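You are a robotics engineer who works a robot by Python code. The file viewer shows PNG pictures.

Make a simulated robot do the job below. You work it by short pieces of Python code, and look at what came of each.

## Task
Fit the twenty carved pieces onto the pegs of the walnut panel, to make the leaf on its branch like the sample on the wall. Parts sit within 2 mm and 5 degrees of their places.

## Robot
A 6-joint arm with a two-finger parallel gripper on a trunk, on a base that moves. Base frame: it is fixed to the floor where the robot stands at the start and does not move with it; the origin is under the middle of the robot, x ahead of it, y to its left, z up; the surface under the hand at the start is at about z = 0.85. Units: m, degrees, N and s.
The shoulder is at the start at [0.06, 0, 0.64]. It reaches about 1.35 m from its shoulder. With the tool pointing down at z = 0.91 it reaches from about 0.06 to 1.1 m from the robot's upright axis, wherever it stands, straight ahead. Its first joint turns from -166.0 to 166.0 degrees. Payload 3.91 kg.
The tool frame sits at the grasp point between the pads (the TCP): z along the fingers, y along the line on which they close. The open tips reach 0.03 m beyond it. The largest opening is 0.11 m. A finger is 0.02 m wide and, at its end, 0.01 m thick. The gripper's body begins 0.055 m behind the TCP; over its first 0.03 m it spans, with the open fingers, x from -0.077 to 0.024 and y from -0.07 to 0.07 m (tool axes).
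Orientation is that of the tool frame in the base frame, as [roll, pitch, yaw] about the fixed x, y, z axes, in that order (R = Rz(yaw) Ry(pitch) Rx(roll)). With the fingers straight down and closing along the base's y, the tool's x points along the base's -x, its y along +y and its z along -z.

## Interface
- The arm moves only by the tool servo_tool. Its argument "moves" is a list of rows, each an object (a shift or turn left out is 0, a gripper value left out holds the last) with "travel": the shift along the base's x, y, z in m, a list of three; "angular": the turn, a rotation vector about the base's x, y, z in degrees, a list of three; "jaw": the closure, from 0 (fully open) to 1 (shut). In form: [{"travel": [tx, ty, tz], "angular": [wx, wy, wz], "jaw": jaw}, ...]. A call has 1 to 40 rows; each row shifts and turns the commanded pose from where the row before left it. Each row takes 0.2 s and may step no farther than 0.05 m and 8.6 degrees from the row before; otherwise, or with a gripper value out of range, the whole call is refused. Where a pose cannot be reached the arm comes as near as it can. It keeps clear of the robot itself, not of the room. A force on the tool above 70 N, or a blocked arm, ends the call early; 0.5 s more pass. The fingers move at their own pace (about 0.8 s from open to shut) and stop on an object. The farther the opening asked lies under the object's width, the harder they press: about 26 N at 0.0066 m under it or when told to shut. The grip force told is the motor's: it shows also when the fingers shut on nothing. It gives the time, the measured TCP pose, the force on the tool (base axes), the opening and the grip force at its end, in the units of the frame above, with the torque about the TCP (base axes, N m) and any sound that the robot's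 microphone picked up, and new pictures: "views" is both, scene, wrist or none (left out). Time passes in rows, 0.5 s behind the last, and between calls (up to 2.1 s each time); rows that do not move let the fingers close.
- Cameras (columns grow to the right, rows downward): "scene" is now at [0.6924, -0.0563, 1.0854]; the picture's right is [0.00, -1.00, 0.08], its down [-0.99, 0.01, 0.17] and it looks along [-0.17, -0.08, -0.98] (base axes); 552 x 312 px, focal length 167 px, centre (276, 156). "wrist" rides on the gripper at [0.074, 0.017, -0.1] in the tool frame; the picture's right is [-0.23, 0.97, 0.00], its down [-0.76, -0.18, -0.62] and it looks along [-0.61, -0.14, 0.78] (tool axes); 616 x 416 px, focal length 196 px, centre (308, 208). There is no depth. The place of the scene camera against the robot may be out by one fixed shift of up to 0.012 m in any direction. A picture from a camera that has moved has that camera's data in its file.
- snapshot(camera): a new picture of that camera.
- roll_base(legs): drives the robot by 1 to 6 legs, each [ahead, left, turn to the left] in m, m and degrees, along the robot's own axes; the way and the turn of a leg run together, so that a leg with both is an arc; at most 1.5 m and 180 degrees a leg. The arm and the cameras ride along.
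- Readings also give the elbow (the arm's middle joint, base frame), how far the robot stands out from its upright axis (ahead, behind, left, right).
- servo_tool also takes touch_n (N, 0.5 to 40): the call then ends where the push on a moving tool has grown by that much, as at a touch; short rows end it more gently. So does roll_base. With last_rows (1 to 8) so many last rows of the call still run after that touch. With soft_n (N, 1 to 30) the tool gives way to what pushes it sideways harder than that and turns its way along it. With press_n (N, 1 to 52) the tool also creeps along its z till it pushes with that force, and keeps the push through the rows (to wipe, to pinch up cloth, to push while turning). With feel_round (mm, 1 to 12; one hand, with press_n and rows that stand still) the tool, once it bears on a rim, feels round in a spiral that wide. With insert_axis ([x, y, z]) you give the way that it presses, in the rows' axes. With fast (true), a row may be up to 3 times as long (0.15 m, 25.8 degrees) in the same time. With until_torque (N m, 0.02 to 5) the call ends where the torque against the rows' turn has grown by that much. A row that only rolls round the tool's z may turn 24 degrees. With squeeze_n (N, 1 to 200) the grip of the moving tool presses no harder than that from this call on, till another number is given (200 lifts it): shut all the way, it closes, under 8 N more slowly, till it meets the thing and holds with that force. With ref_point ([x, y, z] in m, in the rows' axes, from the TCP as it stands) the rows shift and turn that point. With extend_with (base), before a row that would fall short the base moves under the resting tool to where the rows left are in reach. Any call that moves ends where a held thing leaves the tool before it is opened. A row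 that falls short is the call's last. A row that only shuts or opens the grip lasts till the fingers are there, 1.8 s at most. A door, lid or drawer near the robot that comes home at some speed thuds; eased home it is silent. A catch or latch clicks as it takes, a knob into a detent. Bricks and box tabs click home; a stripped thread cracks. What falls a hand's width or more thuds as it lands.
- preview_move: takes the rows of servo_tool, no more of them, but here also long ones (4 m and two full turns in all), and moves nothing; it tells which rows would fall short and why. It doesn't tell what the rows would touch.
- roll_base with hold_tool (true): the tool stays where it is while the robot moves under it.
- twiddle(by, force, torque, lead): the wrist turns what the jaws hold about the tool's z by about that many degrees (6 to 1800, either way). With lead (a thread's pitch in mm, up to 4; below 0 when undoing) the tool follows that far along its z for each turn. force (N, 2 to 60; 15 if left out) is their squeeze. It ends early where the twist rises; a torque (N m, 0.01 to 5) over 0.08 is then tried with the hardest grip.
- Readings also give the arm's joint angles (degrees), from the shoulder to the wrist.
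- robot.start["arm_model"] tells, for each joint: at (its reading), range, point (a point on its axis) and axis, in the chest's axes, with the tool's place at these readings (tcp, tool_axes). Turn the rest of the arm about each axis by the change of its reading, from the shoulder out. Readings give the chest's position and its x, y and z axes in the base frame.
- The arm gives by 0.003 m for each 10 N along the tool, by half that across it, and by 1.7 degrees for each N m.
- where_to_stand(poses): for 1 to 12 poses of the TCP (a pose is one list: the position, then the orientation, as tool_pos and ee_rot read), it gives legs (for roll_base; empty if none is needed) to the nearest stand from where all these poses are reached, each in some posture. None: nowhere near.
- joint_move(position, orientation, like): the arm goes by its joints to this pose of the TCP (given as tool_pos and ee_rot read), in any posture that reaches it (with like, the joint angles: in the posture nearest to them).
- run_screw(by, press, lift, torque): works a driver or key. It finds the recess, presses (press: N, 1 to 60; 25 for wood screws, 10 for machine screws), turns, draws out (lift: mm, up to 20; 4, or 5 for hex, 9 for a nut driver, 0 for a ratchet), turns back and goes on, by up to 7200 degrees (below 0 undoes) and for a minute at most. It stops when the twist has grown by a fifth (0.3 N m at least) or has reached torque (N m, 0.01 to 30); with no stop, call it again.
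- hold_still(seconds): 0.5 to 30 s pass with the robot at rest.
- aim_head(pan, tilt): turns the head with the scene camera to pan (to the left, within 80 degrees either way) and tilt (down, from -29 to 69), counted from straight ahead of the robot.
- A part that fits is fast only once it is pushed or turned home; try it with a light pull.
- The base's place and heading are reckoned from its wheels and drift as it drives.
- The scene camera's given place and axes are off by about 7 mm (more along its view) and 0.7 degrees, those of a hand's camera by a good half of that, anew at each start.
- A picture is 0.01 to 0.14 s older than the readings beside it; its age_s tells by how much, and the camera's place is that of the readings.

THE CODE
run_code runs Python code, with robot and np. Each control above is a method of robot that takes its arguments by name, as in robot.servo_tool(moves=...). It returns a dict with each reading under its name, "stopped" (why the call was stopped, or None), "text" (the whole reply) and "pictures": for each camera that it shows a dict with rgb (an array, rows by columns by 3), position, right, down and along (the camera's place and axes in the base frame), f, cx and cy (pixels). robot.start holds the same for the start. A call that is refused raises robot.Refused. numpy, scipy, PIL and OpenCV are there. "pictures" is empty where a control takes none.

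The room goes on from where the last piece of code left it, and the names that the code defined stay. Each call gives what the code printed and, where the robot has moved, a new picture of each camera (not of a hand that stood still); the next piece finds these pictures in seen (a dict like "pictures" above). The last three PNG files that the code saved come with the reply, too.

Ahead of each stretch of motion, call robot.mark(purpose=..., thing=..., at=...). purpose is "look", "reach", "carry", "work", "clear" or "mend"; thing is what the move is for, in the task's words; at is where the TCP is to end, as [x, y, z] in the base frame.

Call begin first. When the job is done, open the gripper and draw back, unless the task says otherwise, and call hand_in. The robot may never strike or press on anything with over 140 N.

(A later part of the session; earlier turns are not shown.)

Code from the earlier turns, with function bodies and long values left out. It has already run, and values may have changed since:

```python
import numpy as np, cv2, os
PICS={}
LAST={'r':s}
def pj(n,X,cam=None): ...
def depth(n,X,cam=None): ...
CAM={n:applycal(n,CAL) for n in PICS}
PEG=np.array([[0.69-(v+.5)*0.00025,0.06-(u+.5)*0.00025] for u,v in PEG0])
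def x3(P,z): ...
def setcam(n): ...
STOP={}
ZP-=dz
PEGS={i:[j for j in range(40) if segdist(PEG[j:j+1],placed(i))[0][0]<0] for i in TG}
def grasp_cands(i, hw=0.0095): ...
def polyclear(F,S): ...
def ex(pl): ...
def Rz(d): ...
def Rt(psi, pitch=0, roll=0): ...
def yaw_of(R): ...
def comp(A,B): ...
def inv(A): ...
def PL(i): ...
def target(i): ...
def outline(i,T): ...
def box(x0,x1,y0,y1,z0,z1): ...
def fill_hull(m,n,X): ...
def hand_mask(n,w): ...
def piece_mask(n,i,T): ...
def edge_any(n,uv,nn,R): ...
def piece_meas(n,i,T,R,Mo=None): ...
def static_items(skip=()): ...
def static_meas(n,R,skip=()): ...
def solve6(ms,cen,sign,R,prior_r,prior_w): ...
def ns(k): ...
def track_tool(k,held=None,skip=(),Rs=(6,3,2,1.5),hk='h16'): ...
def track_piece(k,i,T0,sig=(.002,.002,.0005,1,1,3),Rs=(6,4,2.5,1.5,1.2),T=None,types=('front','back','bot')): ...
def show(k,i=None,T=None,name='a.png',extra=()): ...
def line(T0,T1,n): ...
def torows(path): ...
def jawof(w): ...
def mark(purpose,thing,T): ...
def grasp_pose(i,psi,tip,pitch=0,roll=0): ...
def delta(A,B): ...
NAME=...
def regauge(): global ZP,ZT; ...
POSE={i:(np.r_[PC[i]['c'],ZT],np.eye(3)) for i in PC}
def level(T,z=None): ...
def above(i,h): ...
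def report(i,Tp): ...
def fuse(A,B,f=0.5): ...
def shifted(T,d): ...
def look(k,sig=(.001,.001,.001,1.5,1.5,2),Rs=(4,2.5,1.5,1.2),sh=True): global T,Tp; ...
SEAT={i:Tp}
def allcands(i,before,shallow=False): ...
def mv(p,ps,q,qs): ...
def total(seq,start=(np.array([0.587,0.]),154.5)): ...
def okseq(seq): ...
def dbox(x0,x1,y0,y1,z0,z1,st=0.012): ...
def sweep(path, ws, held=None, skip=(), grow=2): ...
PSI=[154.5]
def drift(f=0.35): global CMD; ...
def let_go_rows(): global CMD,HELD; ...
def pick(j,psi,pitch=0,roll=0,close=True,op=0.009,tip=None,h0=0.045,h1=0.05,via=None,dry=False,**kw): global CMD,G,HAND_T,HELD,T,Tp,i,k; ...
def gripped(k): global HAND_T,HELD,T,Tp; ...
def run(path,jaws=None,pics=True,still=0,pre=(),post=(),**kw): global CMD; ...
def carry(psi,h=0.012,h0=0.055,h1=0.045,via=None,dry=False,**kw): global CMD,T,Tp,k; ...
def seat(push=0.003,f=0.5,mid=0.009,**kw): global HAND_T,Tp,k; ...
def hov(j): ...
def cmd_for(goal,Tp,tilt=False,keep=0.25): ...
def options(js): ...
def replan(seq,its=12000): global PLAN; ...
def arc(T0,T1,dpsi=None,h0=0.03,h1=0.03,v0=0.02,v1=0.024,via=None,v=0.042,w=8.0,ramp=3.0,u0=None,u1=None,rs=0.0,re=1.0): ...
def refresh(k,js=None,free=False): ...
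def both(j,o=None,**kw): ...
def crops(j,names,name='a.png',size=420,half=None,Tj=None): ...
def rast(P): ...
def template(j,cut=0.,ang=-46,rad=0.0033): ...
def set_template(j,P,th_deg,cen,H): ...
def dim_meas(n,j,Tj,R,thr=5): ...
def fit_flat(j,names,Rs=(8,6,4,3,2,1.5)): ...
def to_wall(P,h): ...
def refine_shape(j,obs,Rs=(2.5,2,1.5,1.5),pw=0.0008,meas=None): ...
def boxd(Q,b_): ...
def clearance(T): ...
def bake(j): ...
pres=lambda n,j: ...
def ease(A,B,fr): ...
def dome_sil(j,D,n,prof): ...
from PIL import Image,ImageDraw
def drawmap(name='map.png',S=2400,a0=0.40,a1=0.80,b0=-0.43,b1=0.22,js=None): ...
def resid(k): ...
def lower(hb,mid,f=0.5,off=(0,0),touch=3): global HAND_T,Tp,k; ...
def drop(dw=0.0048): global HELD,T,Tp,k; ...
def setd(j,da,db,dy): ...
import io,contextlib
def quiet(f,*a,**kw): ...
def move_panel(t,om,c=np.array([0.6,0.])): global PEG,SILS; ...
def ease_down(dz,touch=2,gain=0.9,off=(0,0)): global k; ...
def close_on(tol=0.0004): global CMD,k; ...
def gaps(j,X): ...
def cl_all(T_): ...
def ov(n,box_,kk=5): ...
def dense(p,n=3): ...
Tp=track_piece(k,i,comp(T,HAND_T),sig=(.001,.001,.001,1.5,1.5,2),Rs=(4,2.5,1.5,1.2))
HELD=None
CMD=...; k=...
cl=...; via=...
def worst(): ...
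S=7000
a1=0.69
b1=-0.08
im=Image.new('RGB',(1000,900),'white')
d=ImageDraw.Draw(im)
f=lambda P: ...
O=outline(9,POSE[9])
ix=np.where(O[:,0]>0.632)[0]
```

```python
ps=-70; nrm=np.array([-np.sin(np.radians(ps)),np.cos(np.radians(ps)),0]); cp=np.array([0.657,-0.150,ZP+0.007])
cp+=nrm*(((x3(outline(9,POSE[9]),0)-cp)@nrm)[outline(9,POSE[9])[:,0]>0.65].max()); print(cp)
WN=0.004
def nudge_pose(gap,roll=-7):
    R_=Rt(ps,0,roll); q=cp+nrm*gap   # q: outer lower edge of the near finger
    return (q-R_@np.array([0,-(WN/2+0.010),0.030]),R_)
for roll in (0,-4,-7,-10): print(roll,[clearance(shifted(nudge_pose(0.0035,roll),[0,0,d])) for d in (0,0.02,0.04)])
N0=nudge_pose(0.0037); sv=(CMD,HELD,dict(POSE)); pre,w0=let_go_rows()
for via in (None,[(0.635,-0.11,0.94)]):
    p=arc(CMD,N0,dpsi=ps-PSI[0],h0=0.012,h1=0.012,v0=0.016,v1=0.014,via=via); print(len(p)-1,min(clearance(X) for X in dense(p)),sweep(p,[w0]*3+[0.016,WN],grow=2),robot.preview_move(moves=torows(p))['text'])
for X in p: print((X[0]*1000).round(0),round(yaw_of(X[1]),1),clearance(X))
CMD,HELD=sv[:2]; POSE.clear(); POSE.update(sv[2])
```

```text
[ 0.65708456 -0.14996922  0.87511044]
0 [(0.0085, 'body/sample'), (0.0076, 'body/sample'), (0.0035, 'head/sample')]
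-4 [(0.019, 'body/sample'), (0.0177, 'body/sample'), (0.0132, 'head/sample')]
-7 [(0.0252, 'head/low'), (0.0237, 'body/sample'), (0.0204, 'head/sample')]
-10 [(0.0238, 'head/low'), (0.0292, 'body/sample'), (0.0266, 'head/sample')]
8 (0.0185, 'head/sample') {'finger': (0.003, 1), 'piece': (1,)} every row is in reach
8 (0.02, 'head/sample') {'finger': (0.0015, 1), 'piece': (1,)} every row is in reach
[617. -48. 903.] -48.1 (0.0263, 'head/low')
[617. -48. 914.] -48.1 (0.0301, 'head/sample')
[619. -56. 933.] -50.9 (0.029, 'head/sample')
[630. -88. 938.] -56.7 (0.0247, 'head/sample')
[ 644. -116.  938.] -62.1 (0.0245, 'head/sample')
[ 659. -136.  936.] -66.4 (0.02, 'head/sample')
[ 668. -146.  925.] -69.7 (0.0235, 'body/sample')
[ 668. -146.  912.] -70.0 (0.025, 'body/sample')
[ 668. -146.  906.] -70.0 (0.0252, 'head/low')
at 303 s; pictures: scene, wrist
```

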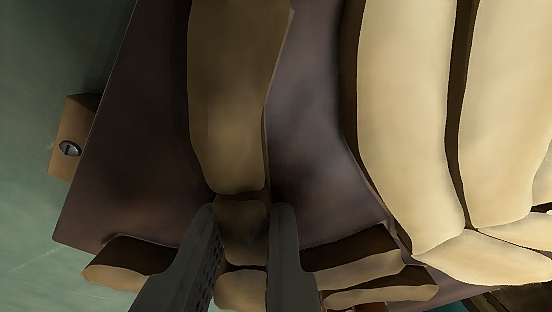

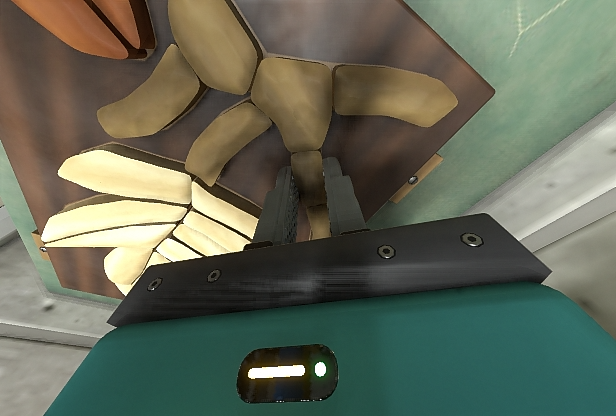

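```python
pre,w0=let_go_rows()
p=arc(CMD,N0,dpsi=ps-PSI[0],h0=0.012,h1=0.012,v0=0.023,v1=0.018); sw=sweep(p,[w0]*4+[0.016,WN],grow=2); cl=min(clearance(X) for X in dense(p)); print(len(p)-1,cl,sw)
assert cl[0]>0.012 and sw['finger'][0]>0.004 and 'every row' in robot.preview_move(moves=torows(p))['text']
mark('clear',NAME[19],p[2]); robot.servo_tool(moves=[dict({'travel':[0,0,0]},**x) for x in pre])
mark('mend',NAME[9],N0); PSI[0]=ps
k=run(p,{4:jawof(WN)},still=1)
T=track_tool(k); print('arm err',*delta(T,CMD)); refresh(k); show(k,9,POSE[9])
def fgap():
    Q=(x3(outline(9,POSE[9]),ZP+0.0137)-T[0])@T[1]; Q=Q[abs(Q[:,0])<0.01]; return (-(LAST['r']['grip_width']/2+0.010)-Q[:,1].max())*1000
print('gap',fgap())
```

```text
8 (0.0171, 'head/sample') {'finger': (0.0057, 0), 'piece': (1,)}
== t 306.0 rows 9 pic 100 (0.0171, 'head/sample') F [-0.8  0.2  0.7] M [-0.    0.03 -0.05] w 0.0042 0.0 J6 51.4 out 0.049 yaw 85.8 []
tool [ 667.7  -145.09  905.59] -read [ 0.81 -1.24 -0.81] [-0.   -0.05  0.02] sd [0.05 0.06 0.06] n 1321 mad 0.22
arm err [-0.62  0.79 -0.76] [-0.26  0.07  0.22]
   set pieces
     4:[0.15, 0.11, -0.3] [-0.0, -0.0, 0.2] sd0.05 mad0.25
     20:[0.2, -0.28, -0.3] [-0.0, -0.0, -0.0] sd0.06 mad0.25
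     10:[-0.1, 0.13, -0.3] [-0.0, 0.0, 0.1] sd0.20 mad0.19
     9:[0.47, -0.11, -0.29] [-0.0, -0.0, 1.6] sd0.05 mad0.15
     18:[-0.14, 0.24, -0.3] [0.0, 0.0, 0.5] sd0.07 mad0.23
     5:[-0.48, -0.18, -0.3] [0.0, -0.0, -0.1] sd0.09 mad0.15
     1:[-0.06, -0.32, -0.31] [0.0, 0.0, 0.1] sd0.06 mad0.27
     2:[-0.24, 0.16, -0.31] [0.0, 0.0, 0.4] sd0.06 mad0.18
     13:[-0.2, 0.1, -0.3] [-0.0, 0.0, 0.0] sd0.21 mad0.16
gap 2.296769771505376
at 306 s; pictures: scene, wrist, a.png
```

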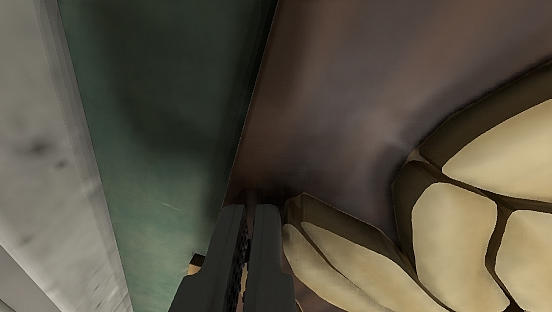

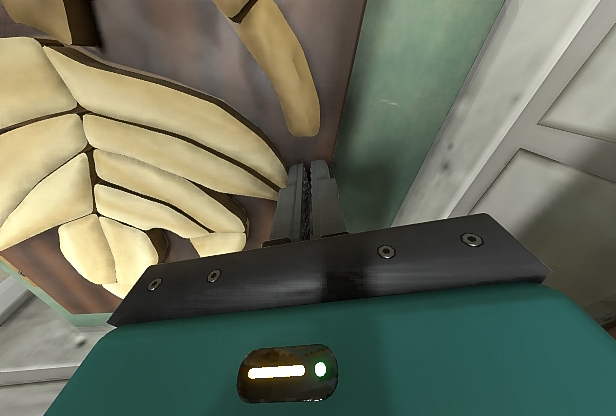

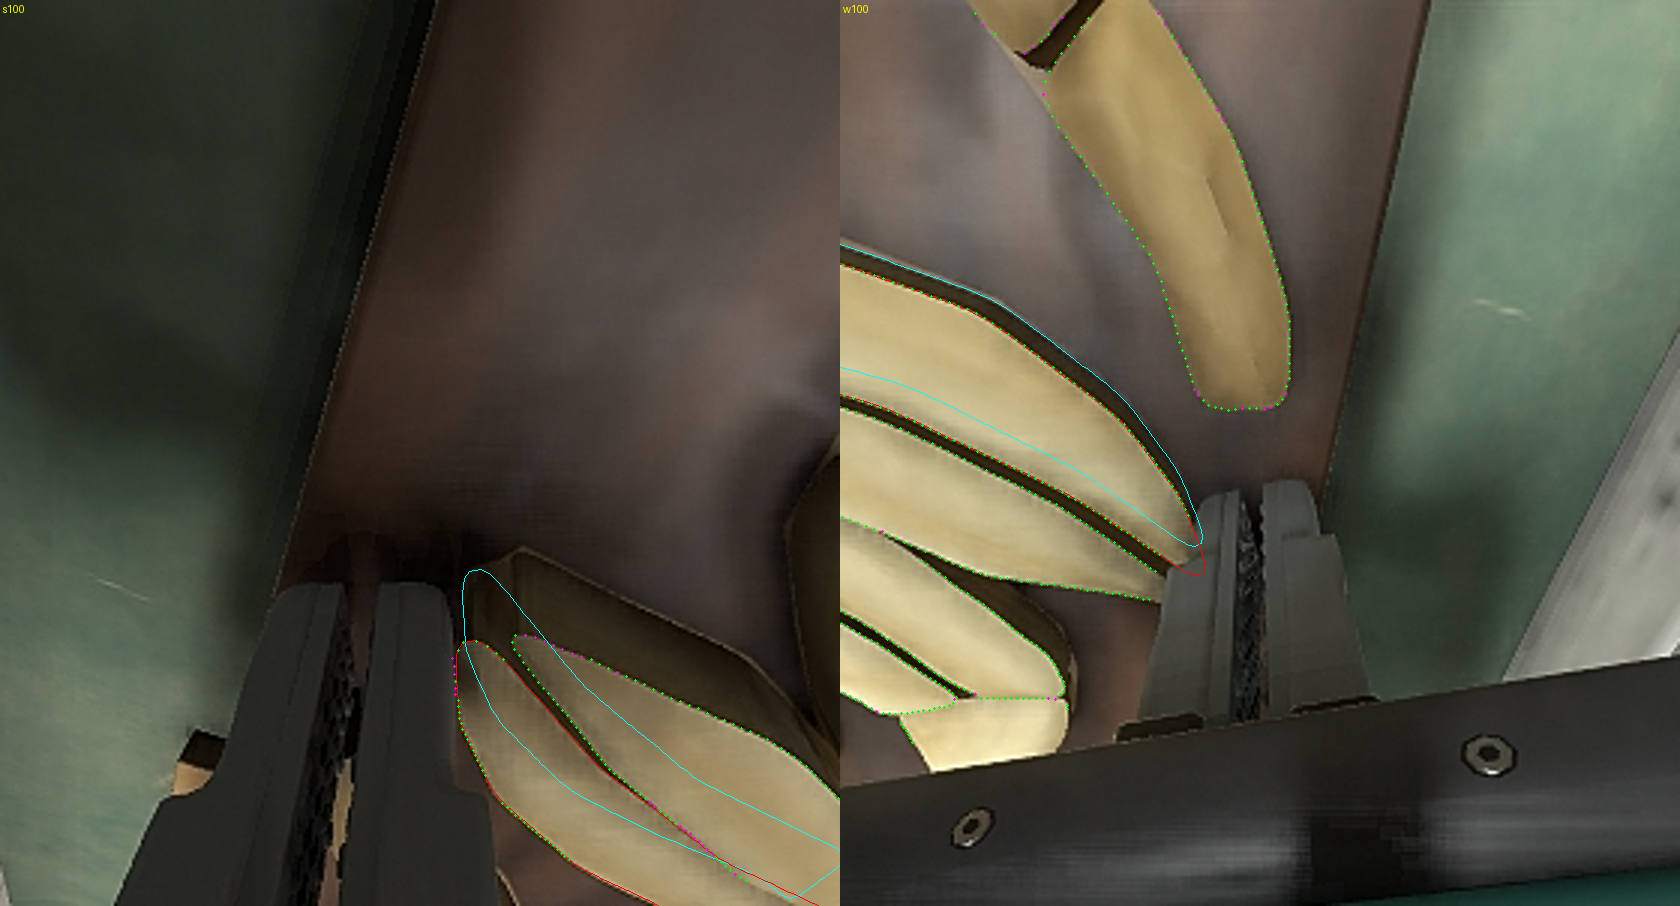

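```python
tg=np.array([np.cos(np.radians(ps)),np.sin(np.radians(ps)),0])
B=shifted(CMD,-nrm*0.0041+tg*0.0015); mark('mend',NAME[9],B)
k=run(line(CMD,B,3),still=2,touch_n=5)
T=track_tool(k,skip=(9,)); print('arm err',*delta(T,CMD))
X=track_piece(k,9,(POSE[9][0],Rz(-1)@POSE[9][1]),sig=(.001,.001,.0003,.5,.5,2),Rs=(6,4,2.5,1.5,1.2)); report(9,X); POSE[9]=(np.r_[X[0][:2],ZP-0.0003],level(X)[1]); refresh(k,[9,1]); show(k,9,POSE[9])
print(np.linalg.norm(outline(9,POSE[9])-outline(9,target(9)),axis=1).max()*1000,gaps(9,POSE[9]),fgap())
```

```text
== t 307.1 rows 5 pic 101 (0.0252, 'head/low') F [ 0.  -0.3 -0.3] M [-0.01 -0.03  0.  ] w 0.0042 0.1 J6 51.1 out 0.048 yaw 85.9 []
tool [ 665.3  -147.96  905.55] -read [ 0.47 -0.43  0.25] [ 0.   -0.1  -0.05] sd [0.05 0.05 0.07] n 1210 mad 0.23
arm err [ 0.32  0.73 -0.79] [-0.29  0.11  0.25]
piece 9 -expected [-0.76 -0.06  0.06] [-0.17  0.12 -0.23] sd [0.09 0.05 0.07] [0.17 0.14 0.07] n 280 mad 0.14
   piece-target [-0.28 -0.17 -0.24] [-0.17  0.12  0.42] holes-pegs [[-0.28, -0.09, -0.27], [-0.35, -0.3, -0.23]]
   set pieces
     9:[-0.32, -0.12, -0.29] [-0.0, 0.0, 0.5] sd0.06 mad0.15
     1:[-0.11, -0.23, -0.31] [0.0, 0.0, 0.1] sd0.06 mad0.29
0.7923501853023375 {16: 4.01, 3: 0.51, 1: 1.09} 0.852026139119966
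at 307 s; pictures: scene, wrist, a.png
```

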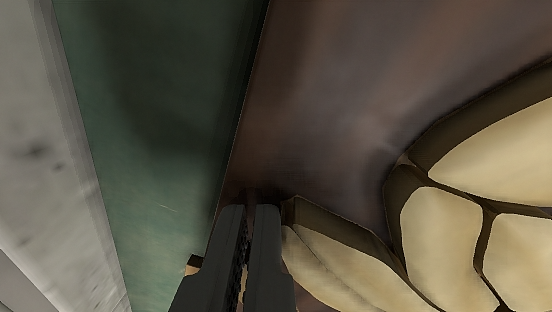

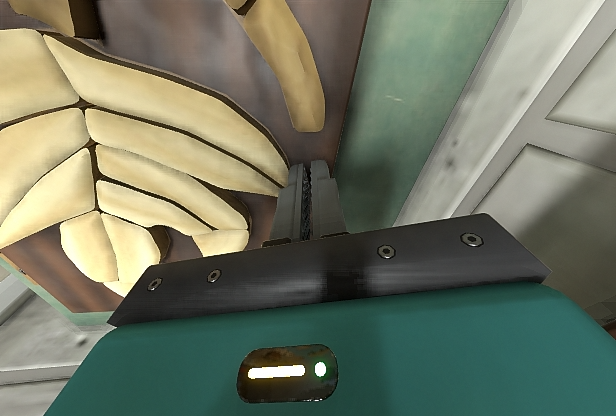

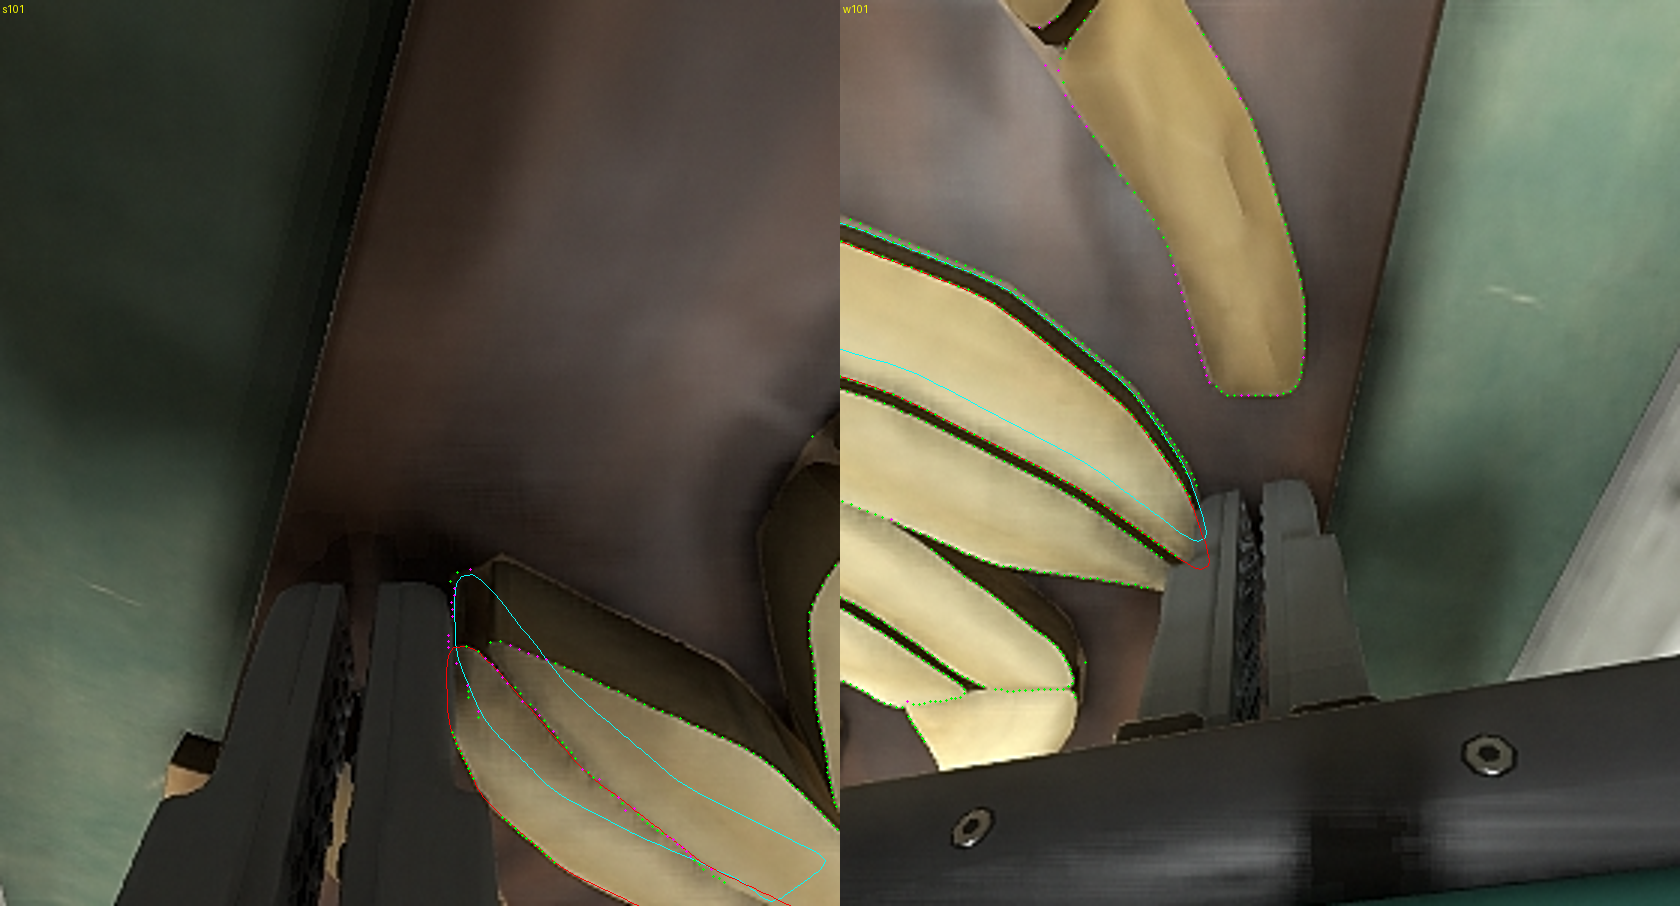

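```python
def cover(X,w=0.11):
    sv=STOP[k]; STOP[k]=X; vis=0; 
    P=np.vstack([x3(outline(j,POSE[j])[::4],ZP+0.014) for j in sorted(POSE)]); ids=np.concatenate([[j]*len(outline(j,POSE[j])[::4]) for j in sorted(POSE)]); V=[]
    for n in ns(k):
        setcam(n); m=hand_mask(n,w); uv=pj(n,P); H_,W_=m.shape; ok=(depth(n,P)>0.02)&(uv[:,0]>2)&(uv[:,0]<W_-2)&(uv[:,1]>2)&(uv[:,1]<H_-2)
        ok[ok]=m[uv[ok,1].astype(int),uv[ok,0].astype(int)]==0; V.append(ok)
    STOP[k]=sv
    for n in ns(k): setcam(n)
    return round(float((V[0]|V[1]).mean()),2),round(float((V[0]&V[1]).mean()),2),round(float(V[0].mean()),2),round(float(V[1].mean()),2)
res=[]
for psi in (-70,-45,-20,0):
    for a in (0.50,0.54,0.58):
        for b in (-0.2,-0.15,-0.1,-0.05):
            for z in (1.0,1.04):
                X=(np.array([a,b,z]),Rt(psi)); res.append((cover(X),psi,a,b,z,clearance(X)[0]))
for psi in (-70,-45,-20,0): print(*sorted([r_ for r_ in res if r_[1]==psi],key=lambda x:-(2*x[0][0]+x[0][1]))[:3],sep='\n')
```

```text
((0.99, 0.75, 0.89, 0.85), -70, 0.58, -0.1, 1.04, 0.0946)
((1.0, 0.71, 0.96, 0.75), -70, 0.54, -0.15, 1.04, 0.1594)
((0.98, 0.74, 0.85, 0.88), -70, 0.54, -0.1, 1.04, 0.1631)
((1.0, 0.8, 0.98, 0.81), -45, 0.54, -0.15, 1.04, 0.1114)
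((0.99, 0.82, 0.97, 0.84), -45, 0.58, -0.1, 1.04, 0.0594)
((1.0, 0.78, 0.93, 0.86), -45, 0.5, -0.15, 1.04, 0.1631)
((1.0, 0.9, 1.0, 0.9), -20, 0.58, -0.1, 1.04, 0.0593)
((1.0, 0.88, 0.99, 0.89), -20, 0.54, -0.15, 1.04, 0.1312)
((1.0, 0.87, 0.93, 0.94), -20, 0.54, -0.1, 1.04, 0.1316)
((1.0, 0.91, 0.97, 0.95), 0, 0.58, -0.05, 1.04, 0.0968)
((1.0, 0.89, 0.94, 0.95), 0, 0.54, -0.05, 1.04, 0.1368)
((1.0, 0.89, 1.0, 0.89), 0, 0.58, -0.1, 1.04, 0.0964)
at 307 s; pictures: none, as the robot has not moved
```

```python
E=(np.array([0.54,-0.14,1.04]),Rt(-55))
p=arc(CMD,E,h0=0.02,h1=0.01,v0=0.018,v1=0.004,u0=(0.12,0.045,0.99),u1=(0.7,0,-0.7)); sw=sweep(p[1:],[WN]*3+[0.11],grow=0); cl=min(clearance(X) for X in dense(p)); print(len(p)-1,cl,sw)
for X in p: print((X[0]*1000).round(0),round(yaw_of(X[1]),1),clearance(X))
assert cl[0]>0.012 and sw['finger'][0]>0.003 and 'every row' in robot.preview_move(moves=torows(p))['text']
mark('clear','walnut panel',E); k=run(p,{4:0.0},still=2)
T=track_tool(k); refresh(k,sorted(POSE),free=True)
Image.fromarray(PICS['s'+k]['rgb']).resize((1656,936),Image.LANCZOS).save('m.png'); Image.fromarray(PICS['w'+k]['rgb']).resize((1848,1248),Image.LANCZOS).save('m2.png')
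```

```text
9 (0.0196, 'head/sample') {'finger': (0.0178, 0), 'piece': (1,)}
[ 665. -149.  906.] -70.0 (0.0252, 'head/low')
[ 666. -148.  917.] -70.0 (0.0264, 'body/sample')
[ 667. -147.  939.] -68.8 (0.0196, 'head/sample')
[ 644. -145.  964.] -65.8 (0.0301, 'head/sample')
[ 614. -144.  986.] -62.5 (0.0504, 'head/sample')
[ 589. -142. 1003.] -59.8 (0.0708, 'head/sample')
[ 569. -141. 1017.] -57.6 (0.0886, 'head/sample')
[ 553. -140. 1028.] -55.9 (0.1042, 'head/sample')
[ 544. -140. 1036.] -55.0 (0.1122, 'head/sample')
[ 540. -140. 1040.] -55.0 (0.1159, 'head/sample')
== t 309.4 rows 11 pic 102 (0.0196, 'head/sample') F [-0.4  0.1 -0.1] M [-0.02 -0.01 -0.01] w 0.1096 0.0 J6 36.1 out 0.069 yaw 100.6 []
tool [ 538.83 -139.22 1039.06] -read [-0.09  0.42 -0.64] [ 0.02 -0.04  0.12] sd [0.15 0.13 0.08] n 2654 mad 0.19
   set pieces
     1:[-0.2, -0.84, -0.85] [-2.3, 0.1, -0.2] sd0.17 mad0.16
     2:[-0.22, 0.23, -0.41] [0.3, 0.0, 0.3] sd0.26 mad0.13
     3:[0.04, 0.04, -0.2] [0.2, -0.2, -1.1] sd0.17 mad0.14
     4:[-0.05, 0.56, 0.87] [0.5, 2.0, -0.3] sd0.26 mad0.22
     5:[-0.3, -0.18, 0.02] [0.1, -0.2, -0.2] sd0.18 mad0.21
     6:[-0.22, -0.32, -0.72] [0.4, 0.6, -0.2] sd0.23 mad0.16
     7:[0.27, -0.25, 0.05] [-0.1, 0.6, -0.1] sd0.47 mad0.14
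     8:[0.22, -0.18, -0.15] [-0.0, 0.1, -0.1] sd0.54 mad0.10
     9:[-0.31, -0.14, -0.31] [-0.3, 0.1, 0.4] sd0.20 mad0.10
     10:[0.47, 0.44, 1.15] [0.9, 0.3, -0.4] sd0.30 mad0.27
     11:[0.09, 0.2, 0.22] [1.4, -0.1, -0.2] sd0.54 mad0.20
     12:[-0.36, -0.03, 0.05] [0.7, 0.3, -0.1] sd0.18 mad0.22
     13:[-0.09, 0.16, -0.07] [0.4, -0.1, -0.1] sd0.29 mad0.08
     14:[-0.44, 0.32, -0.33] [0.6, -0.4, -0.7] sd0.20 mad0.25
     15:[0.01, -0.36, -0.15] [0.6, -0.4, 0.7] sd0.30 mad0.15
     16:[0.33, 0.13, -0.03] [0.6, 0.6, 0.2] sd0.21 mad0.13
     17:[0.21, 0.07, -0.22] [0.3, -0.8, 0.4] sd0.21 mad0.15
     18:[-0.06, 0.34, -0.22] [0.3, -0.2, 0.6] sd0.57 mad0.08
     19:[0.08, 0.61, -0.27] [0.2, 0.2, -0.0] sd0.22 mad0.27
     20:[0.27, 0.06, -0.4] [0.6, -0.4, 0.3] sd0.27 mad0.22
at 309 s; pictures: scene, wrist, m.png, m2.png
```

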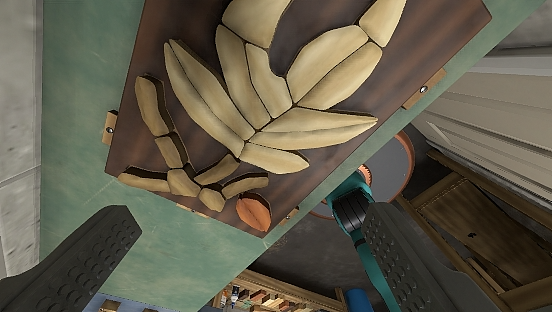

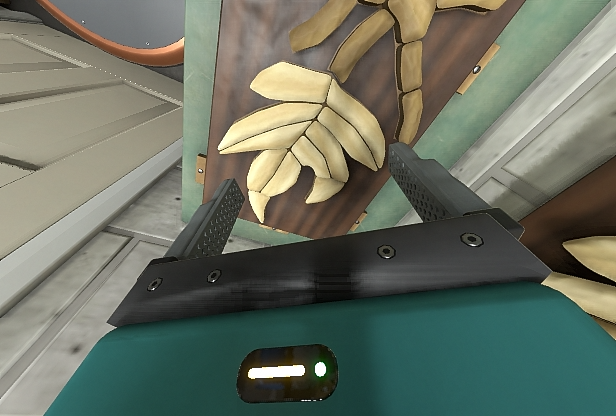

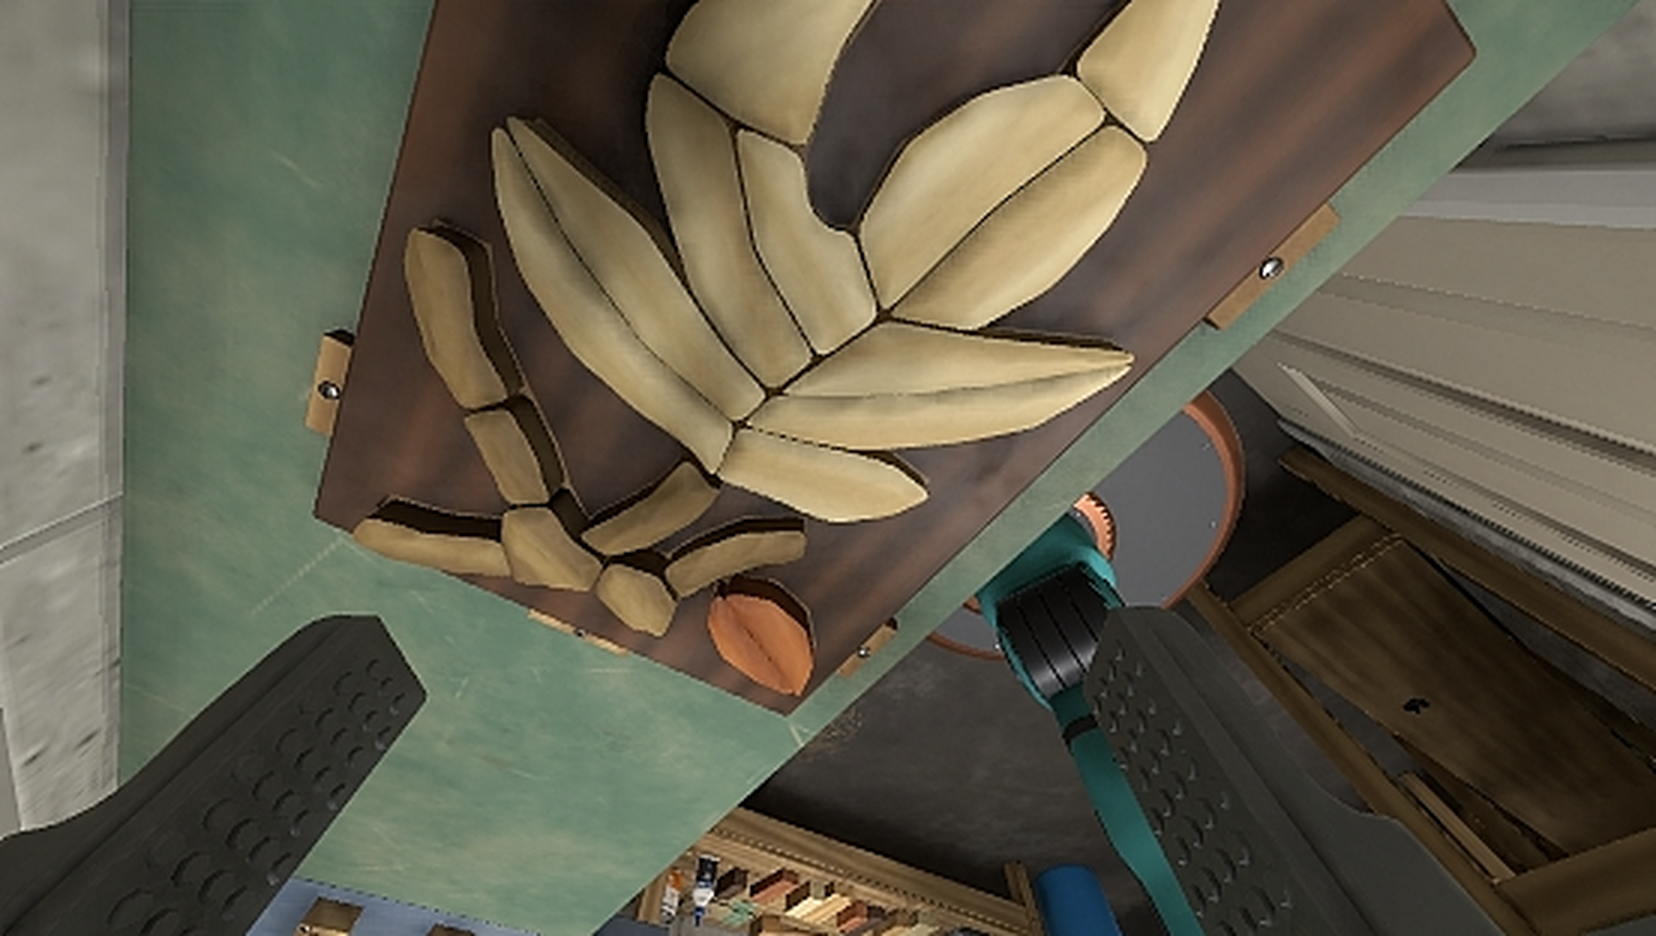

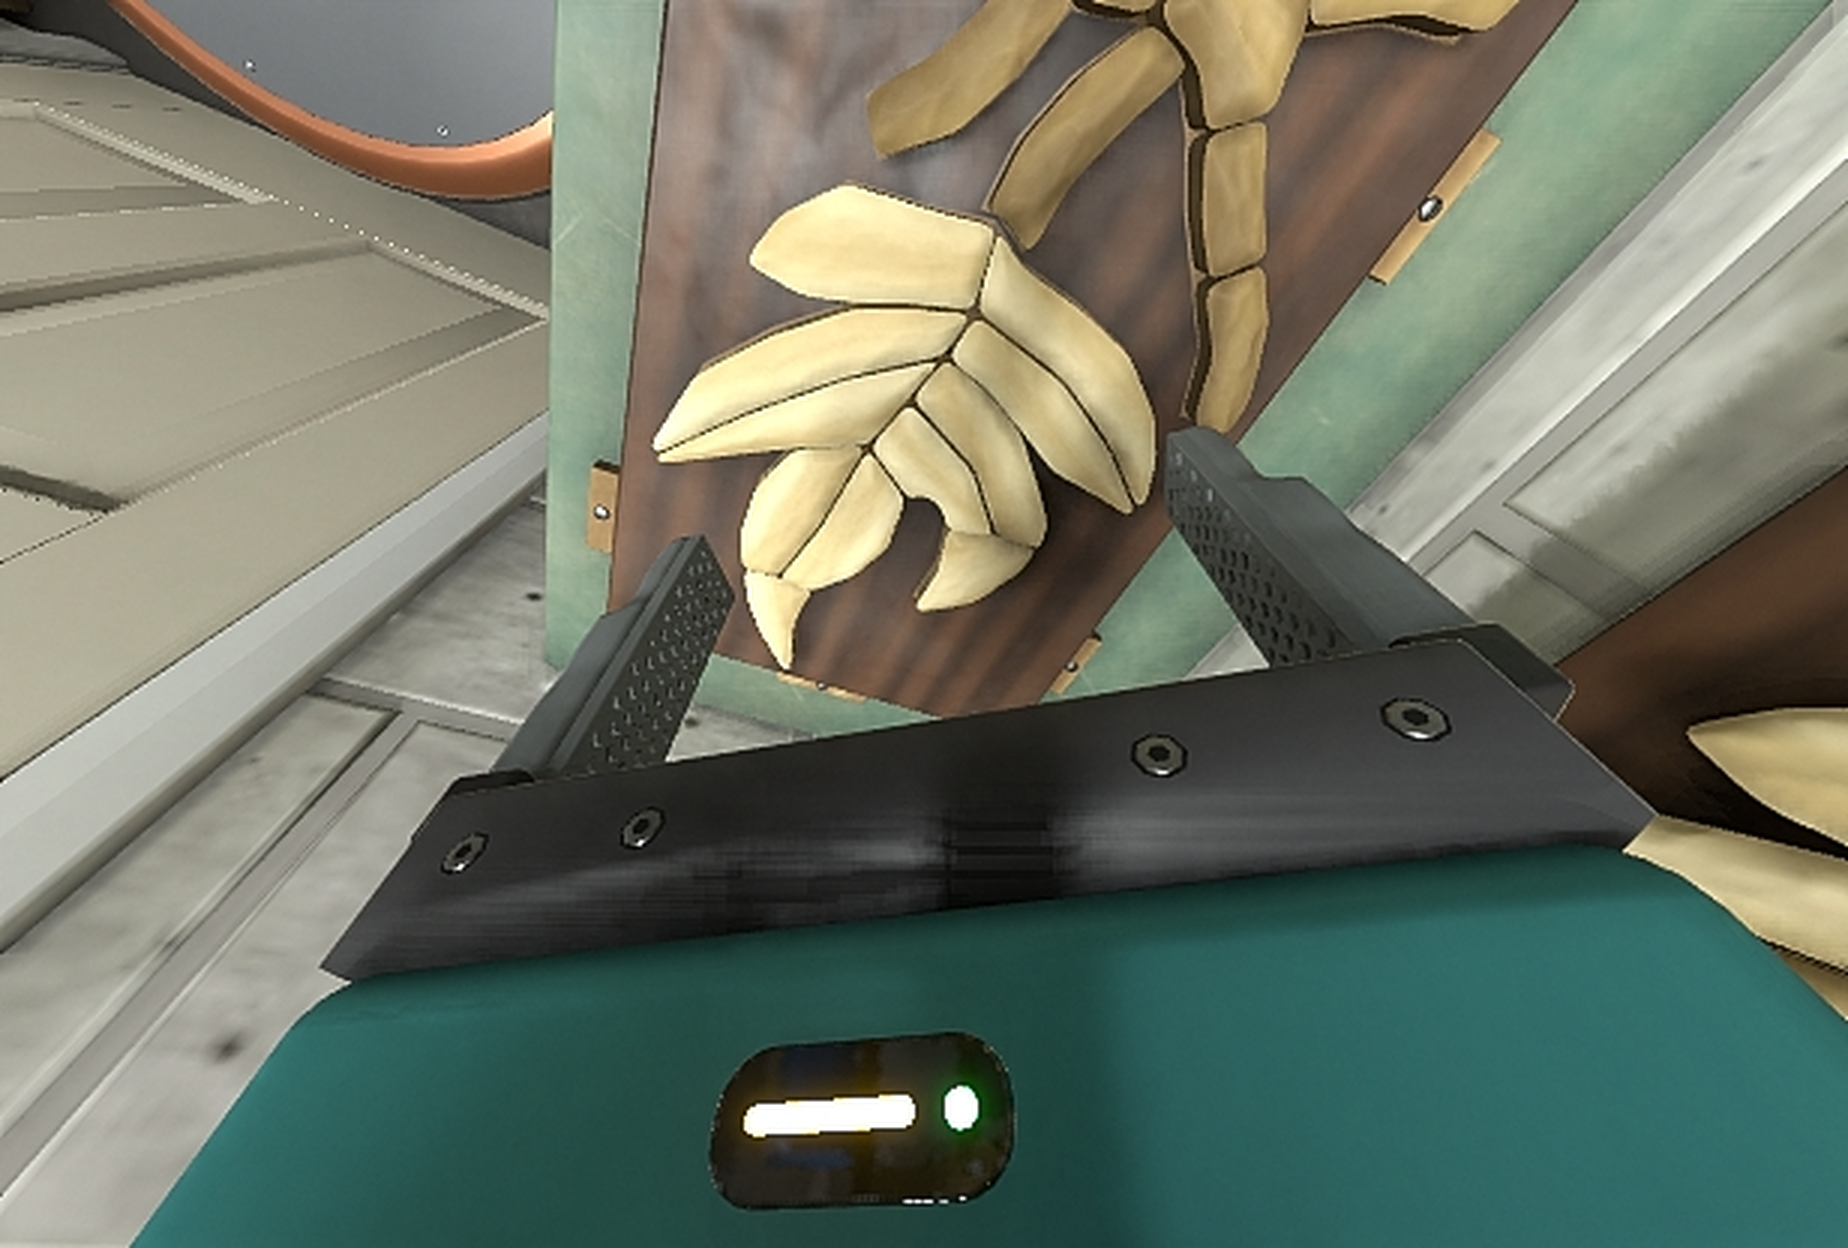

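```python
for kk,js in (('102',(4,10,1,6)),('101',(4,10,1,2)),('97',(10,13,7,4))):
    for j in js:
        b=io.StringIO()
        with contextlib.redirect_stdout(b): X=track_piece(kk,j,POSE[j],sig=(.001,.001,.002,3,3,2),Rs=(1.2,1.0,1.0) if kk=='102' else (2,1.5,1.2))
        print(kk,j,*delta(X,target(j)),b.getvalue().split(' sd ')[1].strip())
worst()
# top view of the finished work beside a front view of the wall sample
def rect(n,f,W=900,H=620):
    u,v=np.meshgrid(np.arange(W),np.arange(H)); X=f(u.ravel(),v.ravel()); uv=pj(n,X).astype(np.float32)-0.5
    im=cv2.remap(PICS[n]['rgb'],uv[:,0].reshape(H,W),uv[:,1].reshape(H,W),cv2.INTER_CUBIC); im[(depth(n,X)<0.01).reshape(H,W)]=0; return im
A=rect('s102',lambda u,v:np.stack([0.695-v/2200,0.065-u/2200,0*u+ZP+0.015],1))
g=lambda u,v:np.stack([0*u+0.751,0.078-u/2200,1.26-v/2200],1)
def score(n):
    X=g(np.array([100,450,800,100,450,800]),np.array([100,100,100,520,520,520])); uv=pj(n,X); H_,W_=PICS[n]['rgb'].shape[:2]
    return ((depth(n,X)>0.03)&(uv[:,0]>0)&(uv[:,0]<W_)&(uv[:,1]>0)&(uv[:,1]<(H_ if n[0]=='s' else 230))).sum()
best=sorted([n for n in PICS if n in CAM],key=lambda n:-score(n))[:2]; print(best,[score(n) for n in best])
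Image.fromarray(np.hstack([A,rect(best[0],g)])).save('m.png')
```

```text
102 4 [ 0.19  0.28 -0.52] [0.34 0.23 0.4 ] [0.22 0.28 0.23] [1.34 1.09 0.14] n 202 mad 0.12
102 10 [-0.23 -0.03 -0.46] [ 0.03 -0.32  0.21] [0.31 0.13 0.32] [0.69 1.53 0.24] n 162 mad 0.12
102 1 [-0.2  -0.88 -0.83] [-2.43  0.12 -0.19] [0.15 0.16 0.18] [0.53 0.38 0.11] n 319 mad 0.15
102 6 [-0.24 -0.23 -0.77] [ 0.62  0.86 -0.27] [0.26 0.2  0.15] [0.9  0.78 0.09] n 239 mad 0.14
101 4 [ 0.13  0.12 -0.3 ] [-0.16  0.13  0.23] [0.08 0.05 0.06] [0.16 0.13 0.06] n 297 mad 0.24
101 10 [-0.22  0.07 -0.29] [-0.16  0.12 -0.01] [0.68 0.62 0.53] [0.52 1.13 0.54] n 46 mad 0.19
101 1 [-0.09 -0.17 -0.31] [0.21 0.04 0.08] [0.07 0.07 0.05] [0.21 0.1  0.06] n 307 mad 0.24
101 2 [-0.25  0.23 -0.27] [0.02 0.06 0.35] [0.1  0.09 0.08] [0.22 0.13 0.1 ] n 167 mad 0.20
97 10 [-0.05 -0.06 -0.33] [ 0.26  0.08 -0.04] [0.21 0.19 0.27] [0.39 0.56 0.55] n 41 mad 0.37
97 13 [-0.12 -0.   -0.27] [ 0.03 -0.18  0.04] [0.04 0.07 0.06] [0.09 0.17 0.09] n 238 mad 0.27
97 7 [ 0.58 -0.36 -0.34] [ 0.25 -0.5  -0.07] [0.08 0.09 0.15] [0.25 0.39 0.25] n 83 mad 0.14
97 4 [ 0.12  0.07 -0.37] [ 0.41 -0.21  0.6 ] [0.31 0.96 0.95] [1.34 2.19 1.39] n 13 mad 0.11
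1 centre 0.25 mm yaw 0.1 worst edge point 0.36
2 centre 0.29 mm yaw 0.4 worst edge point 0.43
3 centre 0.02 mm yaw -1.0 worst edge point 0.85
4 centre 0.19 mm yaw 0.2 worst edge point 0.38
5 centre 0.51 mm yaw -0.1 worst edge point 0.58
6 centre 0.58 mm yaw -0.1 worst edge point 0.67
7 centre 0.64 mm yaw 0.1 worst edge point 0.68
8 centre 0.30 mm yaw 0.1 worst edge point 0.32
9 centre 0.34 mm yaw 0.5 worst edge point 0.79
10 centre 0.15 mm yaw 0.3 worst edge point 0.38
11 centre 0.15 mm yaw -0.1 worst edge point 0.19
12 centre 0.64 mm yaw -0.1 worst edge point 0.67
13 centre 0.17 mm yaw 0.1 worst edge point 0.22
14 centre 0.38 mm yaw -0.1 worst edge point 0.45
15 centre 0.48 mm yaw 0.8 worst edge point 0.75
16 centre 0.48 mm yaw 0.0 worst edge point 0.48
17 centre 0.14 mm yaw 0.3 worst edge point 0.28
18 centre 0.28 mm yaw 0.5 worst edge point 0.56
19 centre 0.58 mm yaw 0.0 worst edge point 0.59
20 centre 0.34 mm yaw -0.1 worst edge point 0.36
['s2', 's1'] [np.int64(4), np.int64(3)]
at 309 s; pictures: m.png
```

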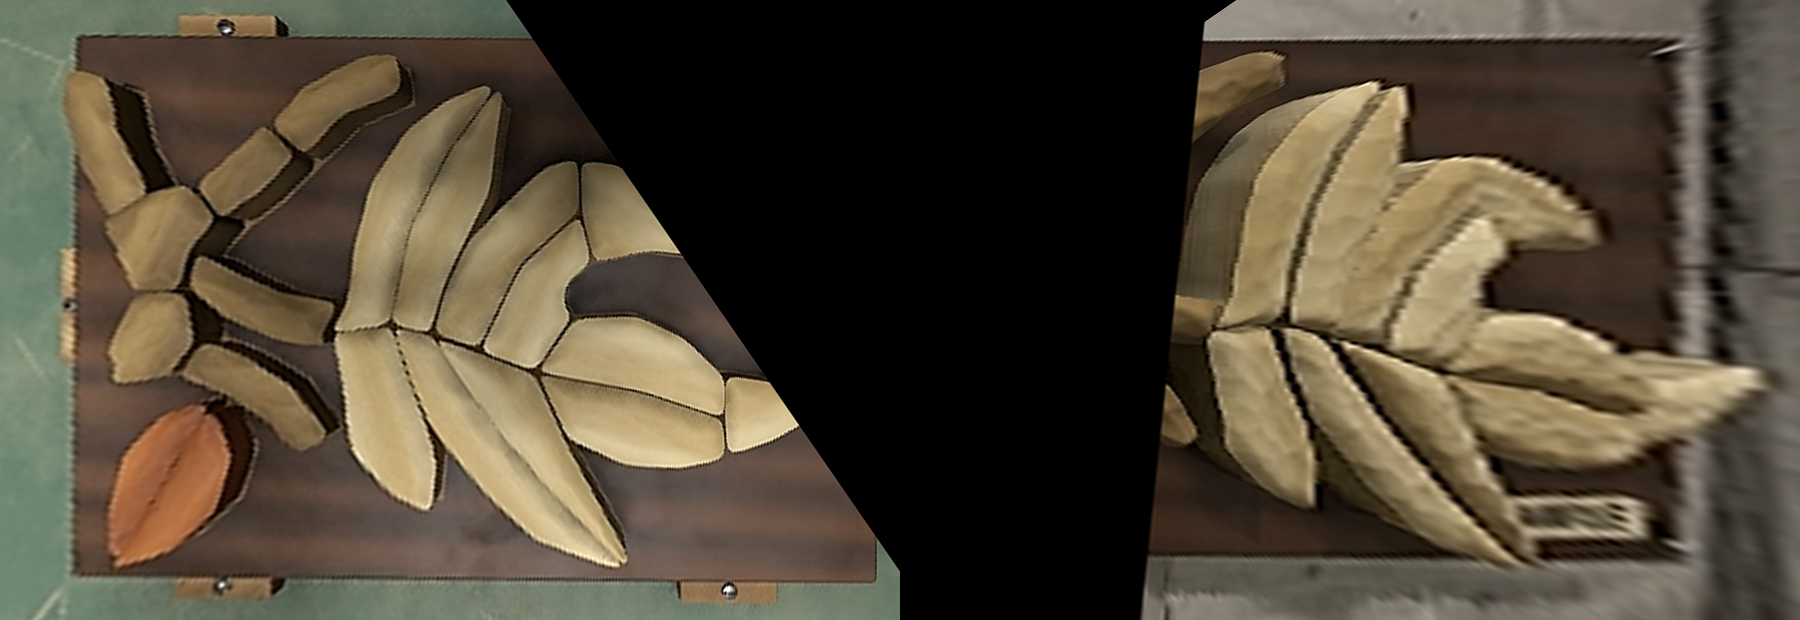

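Request:
hand_in()

```text
Handed in.
```

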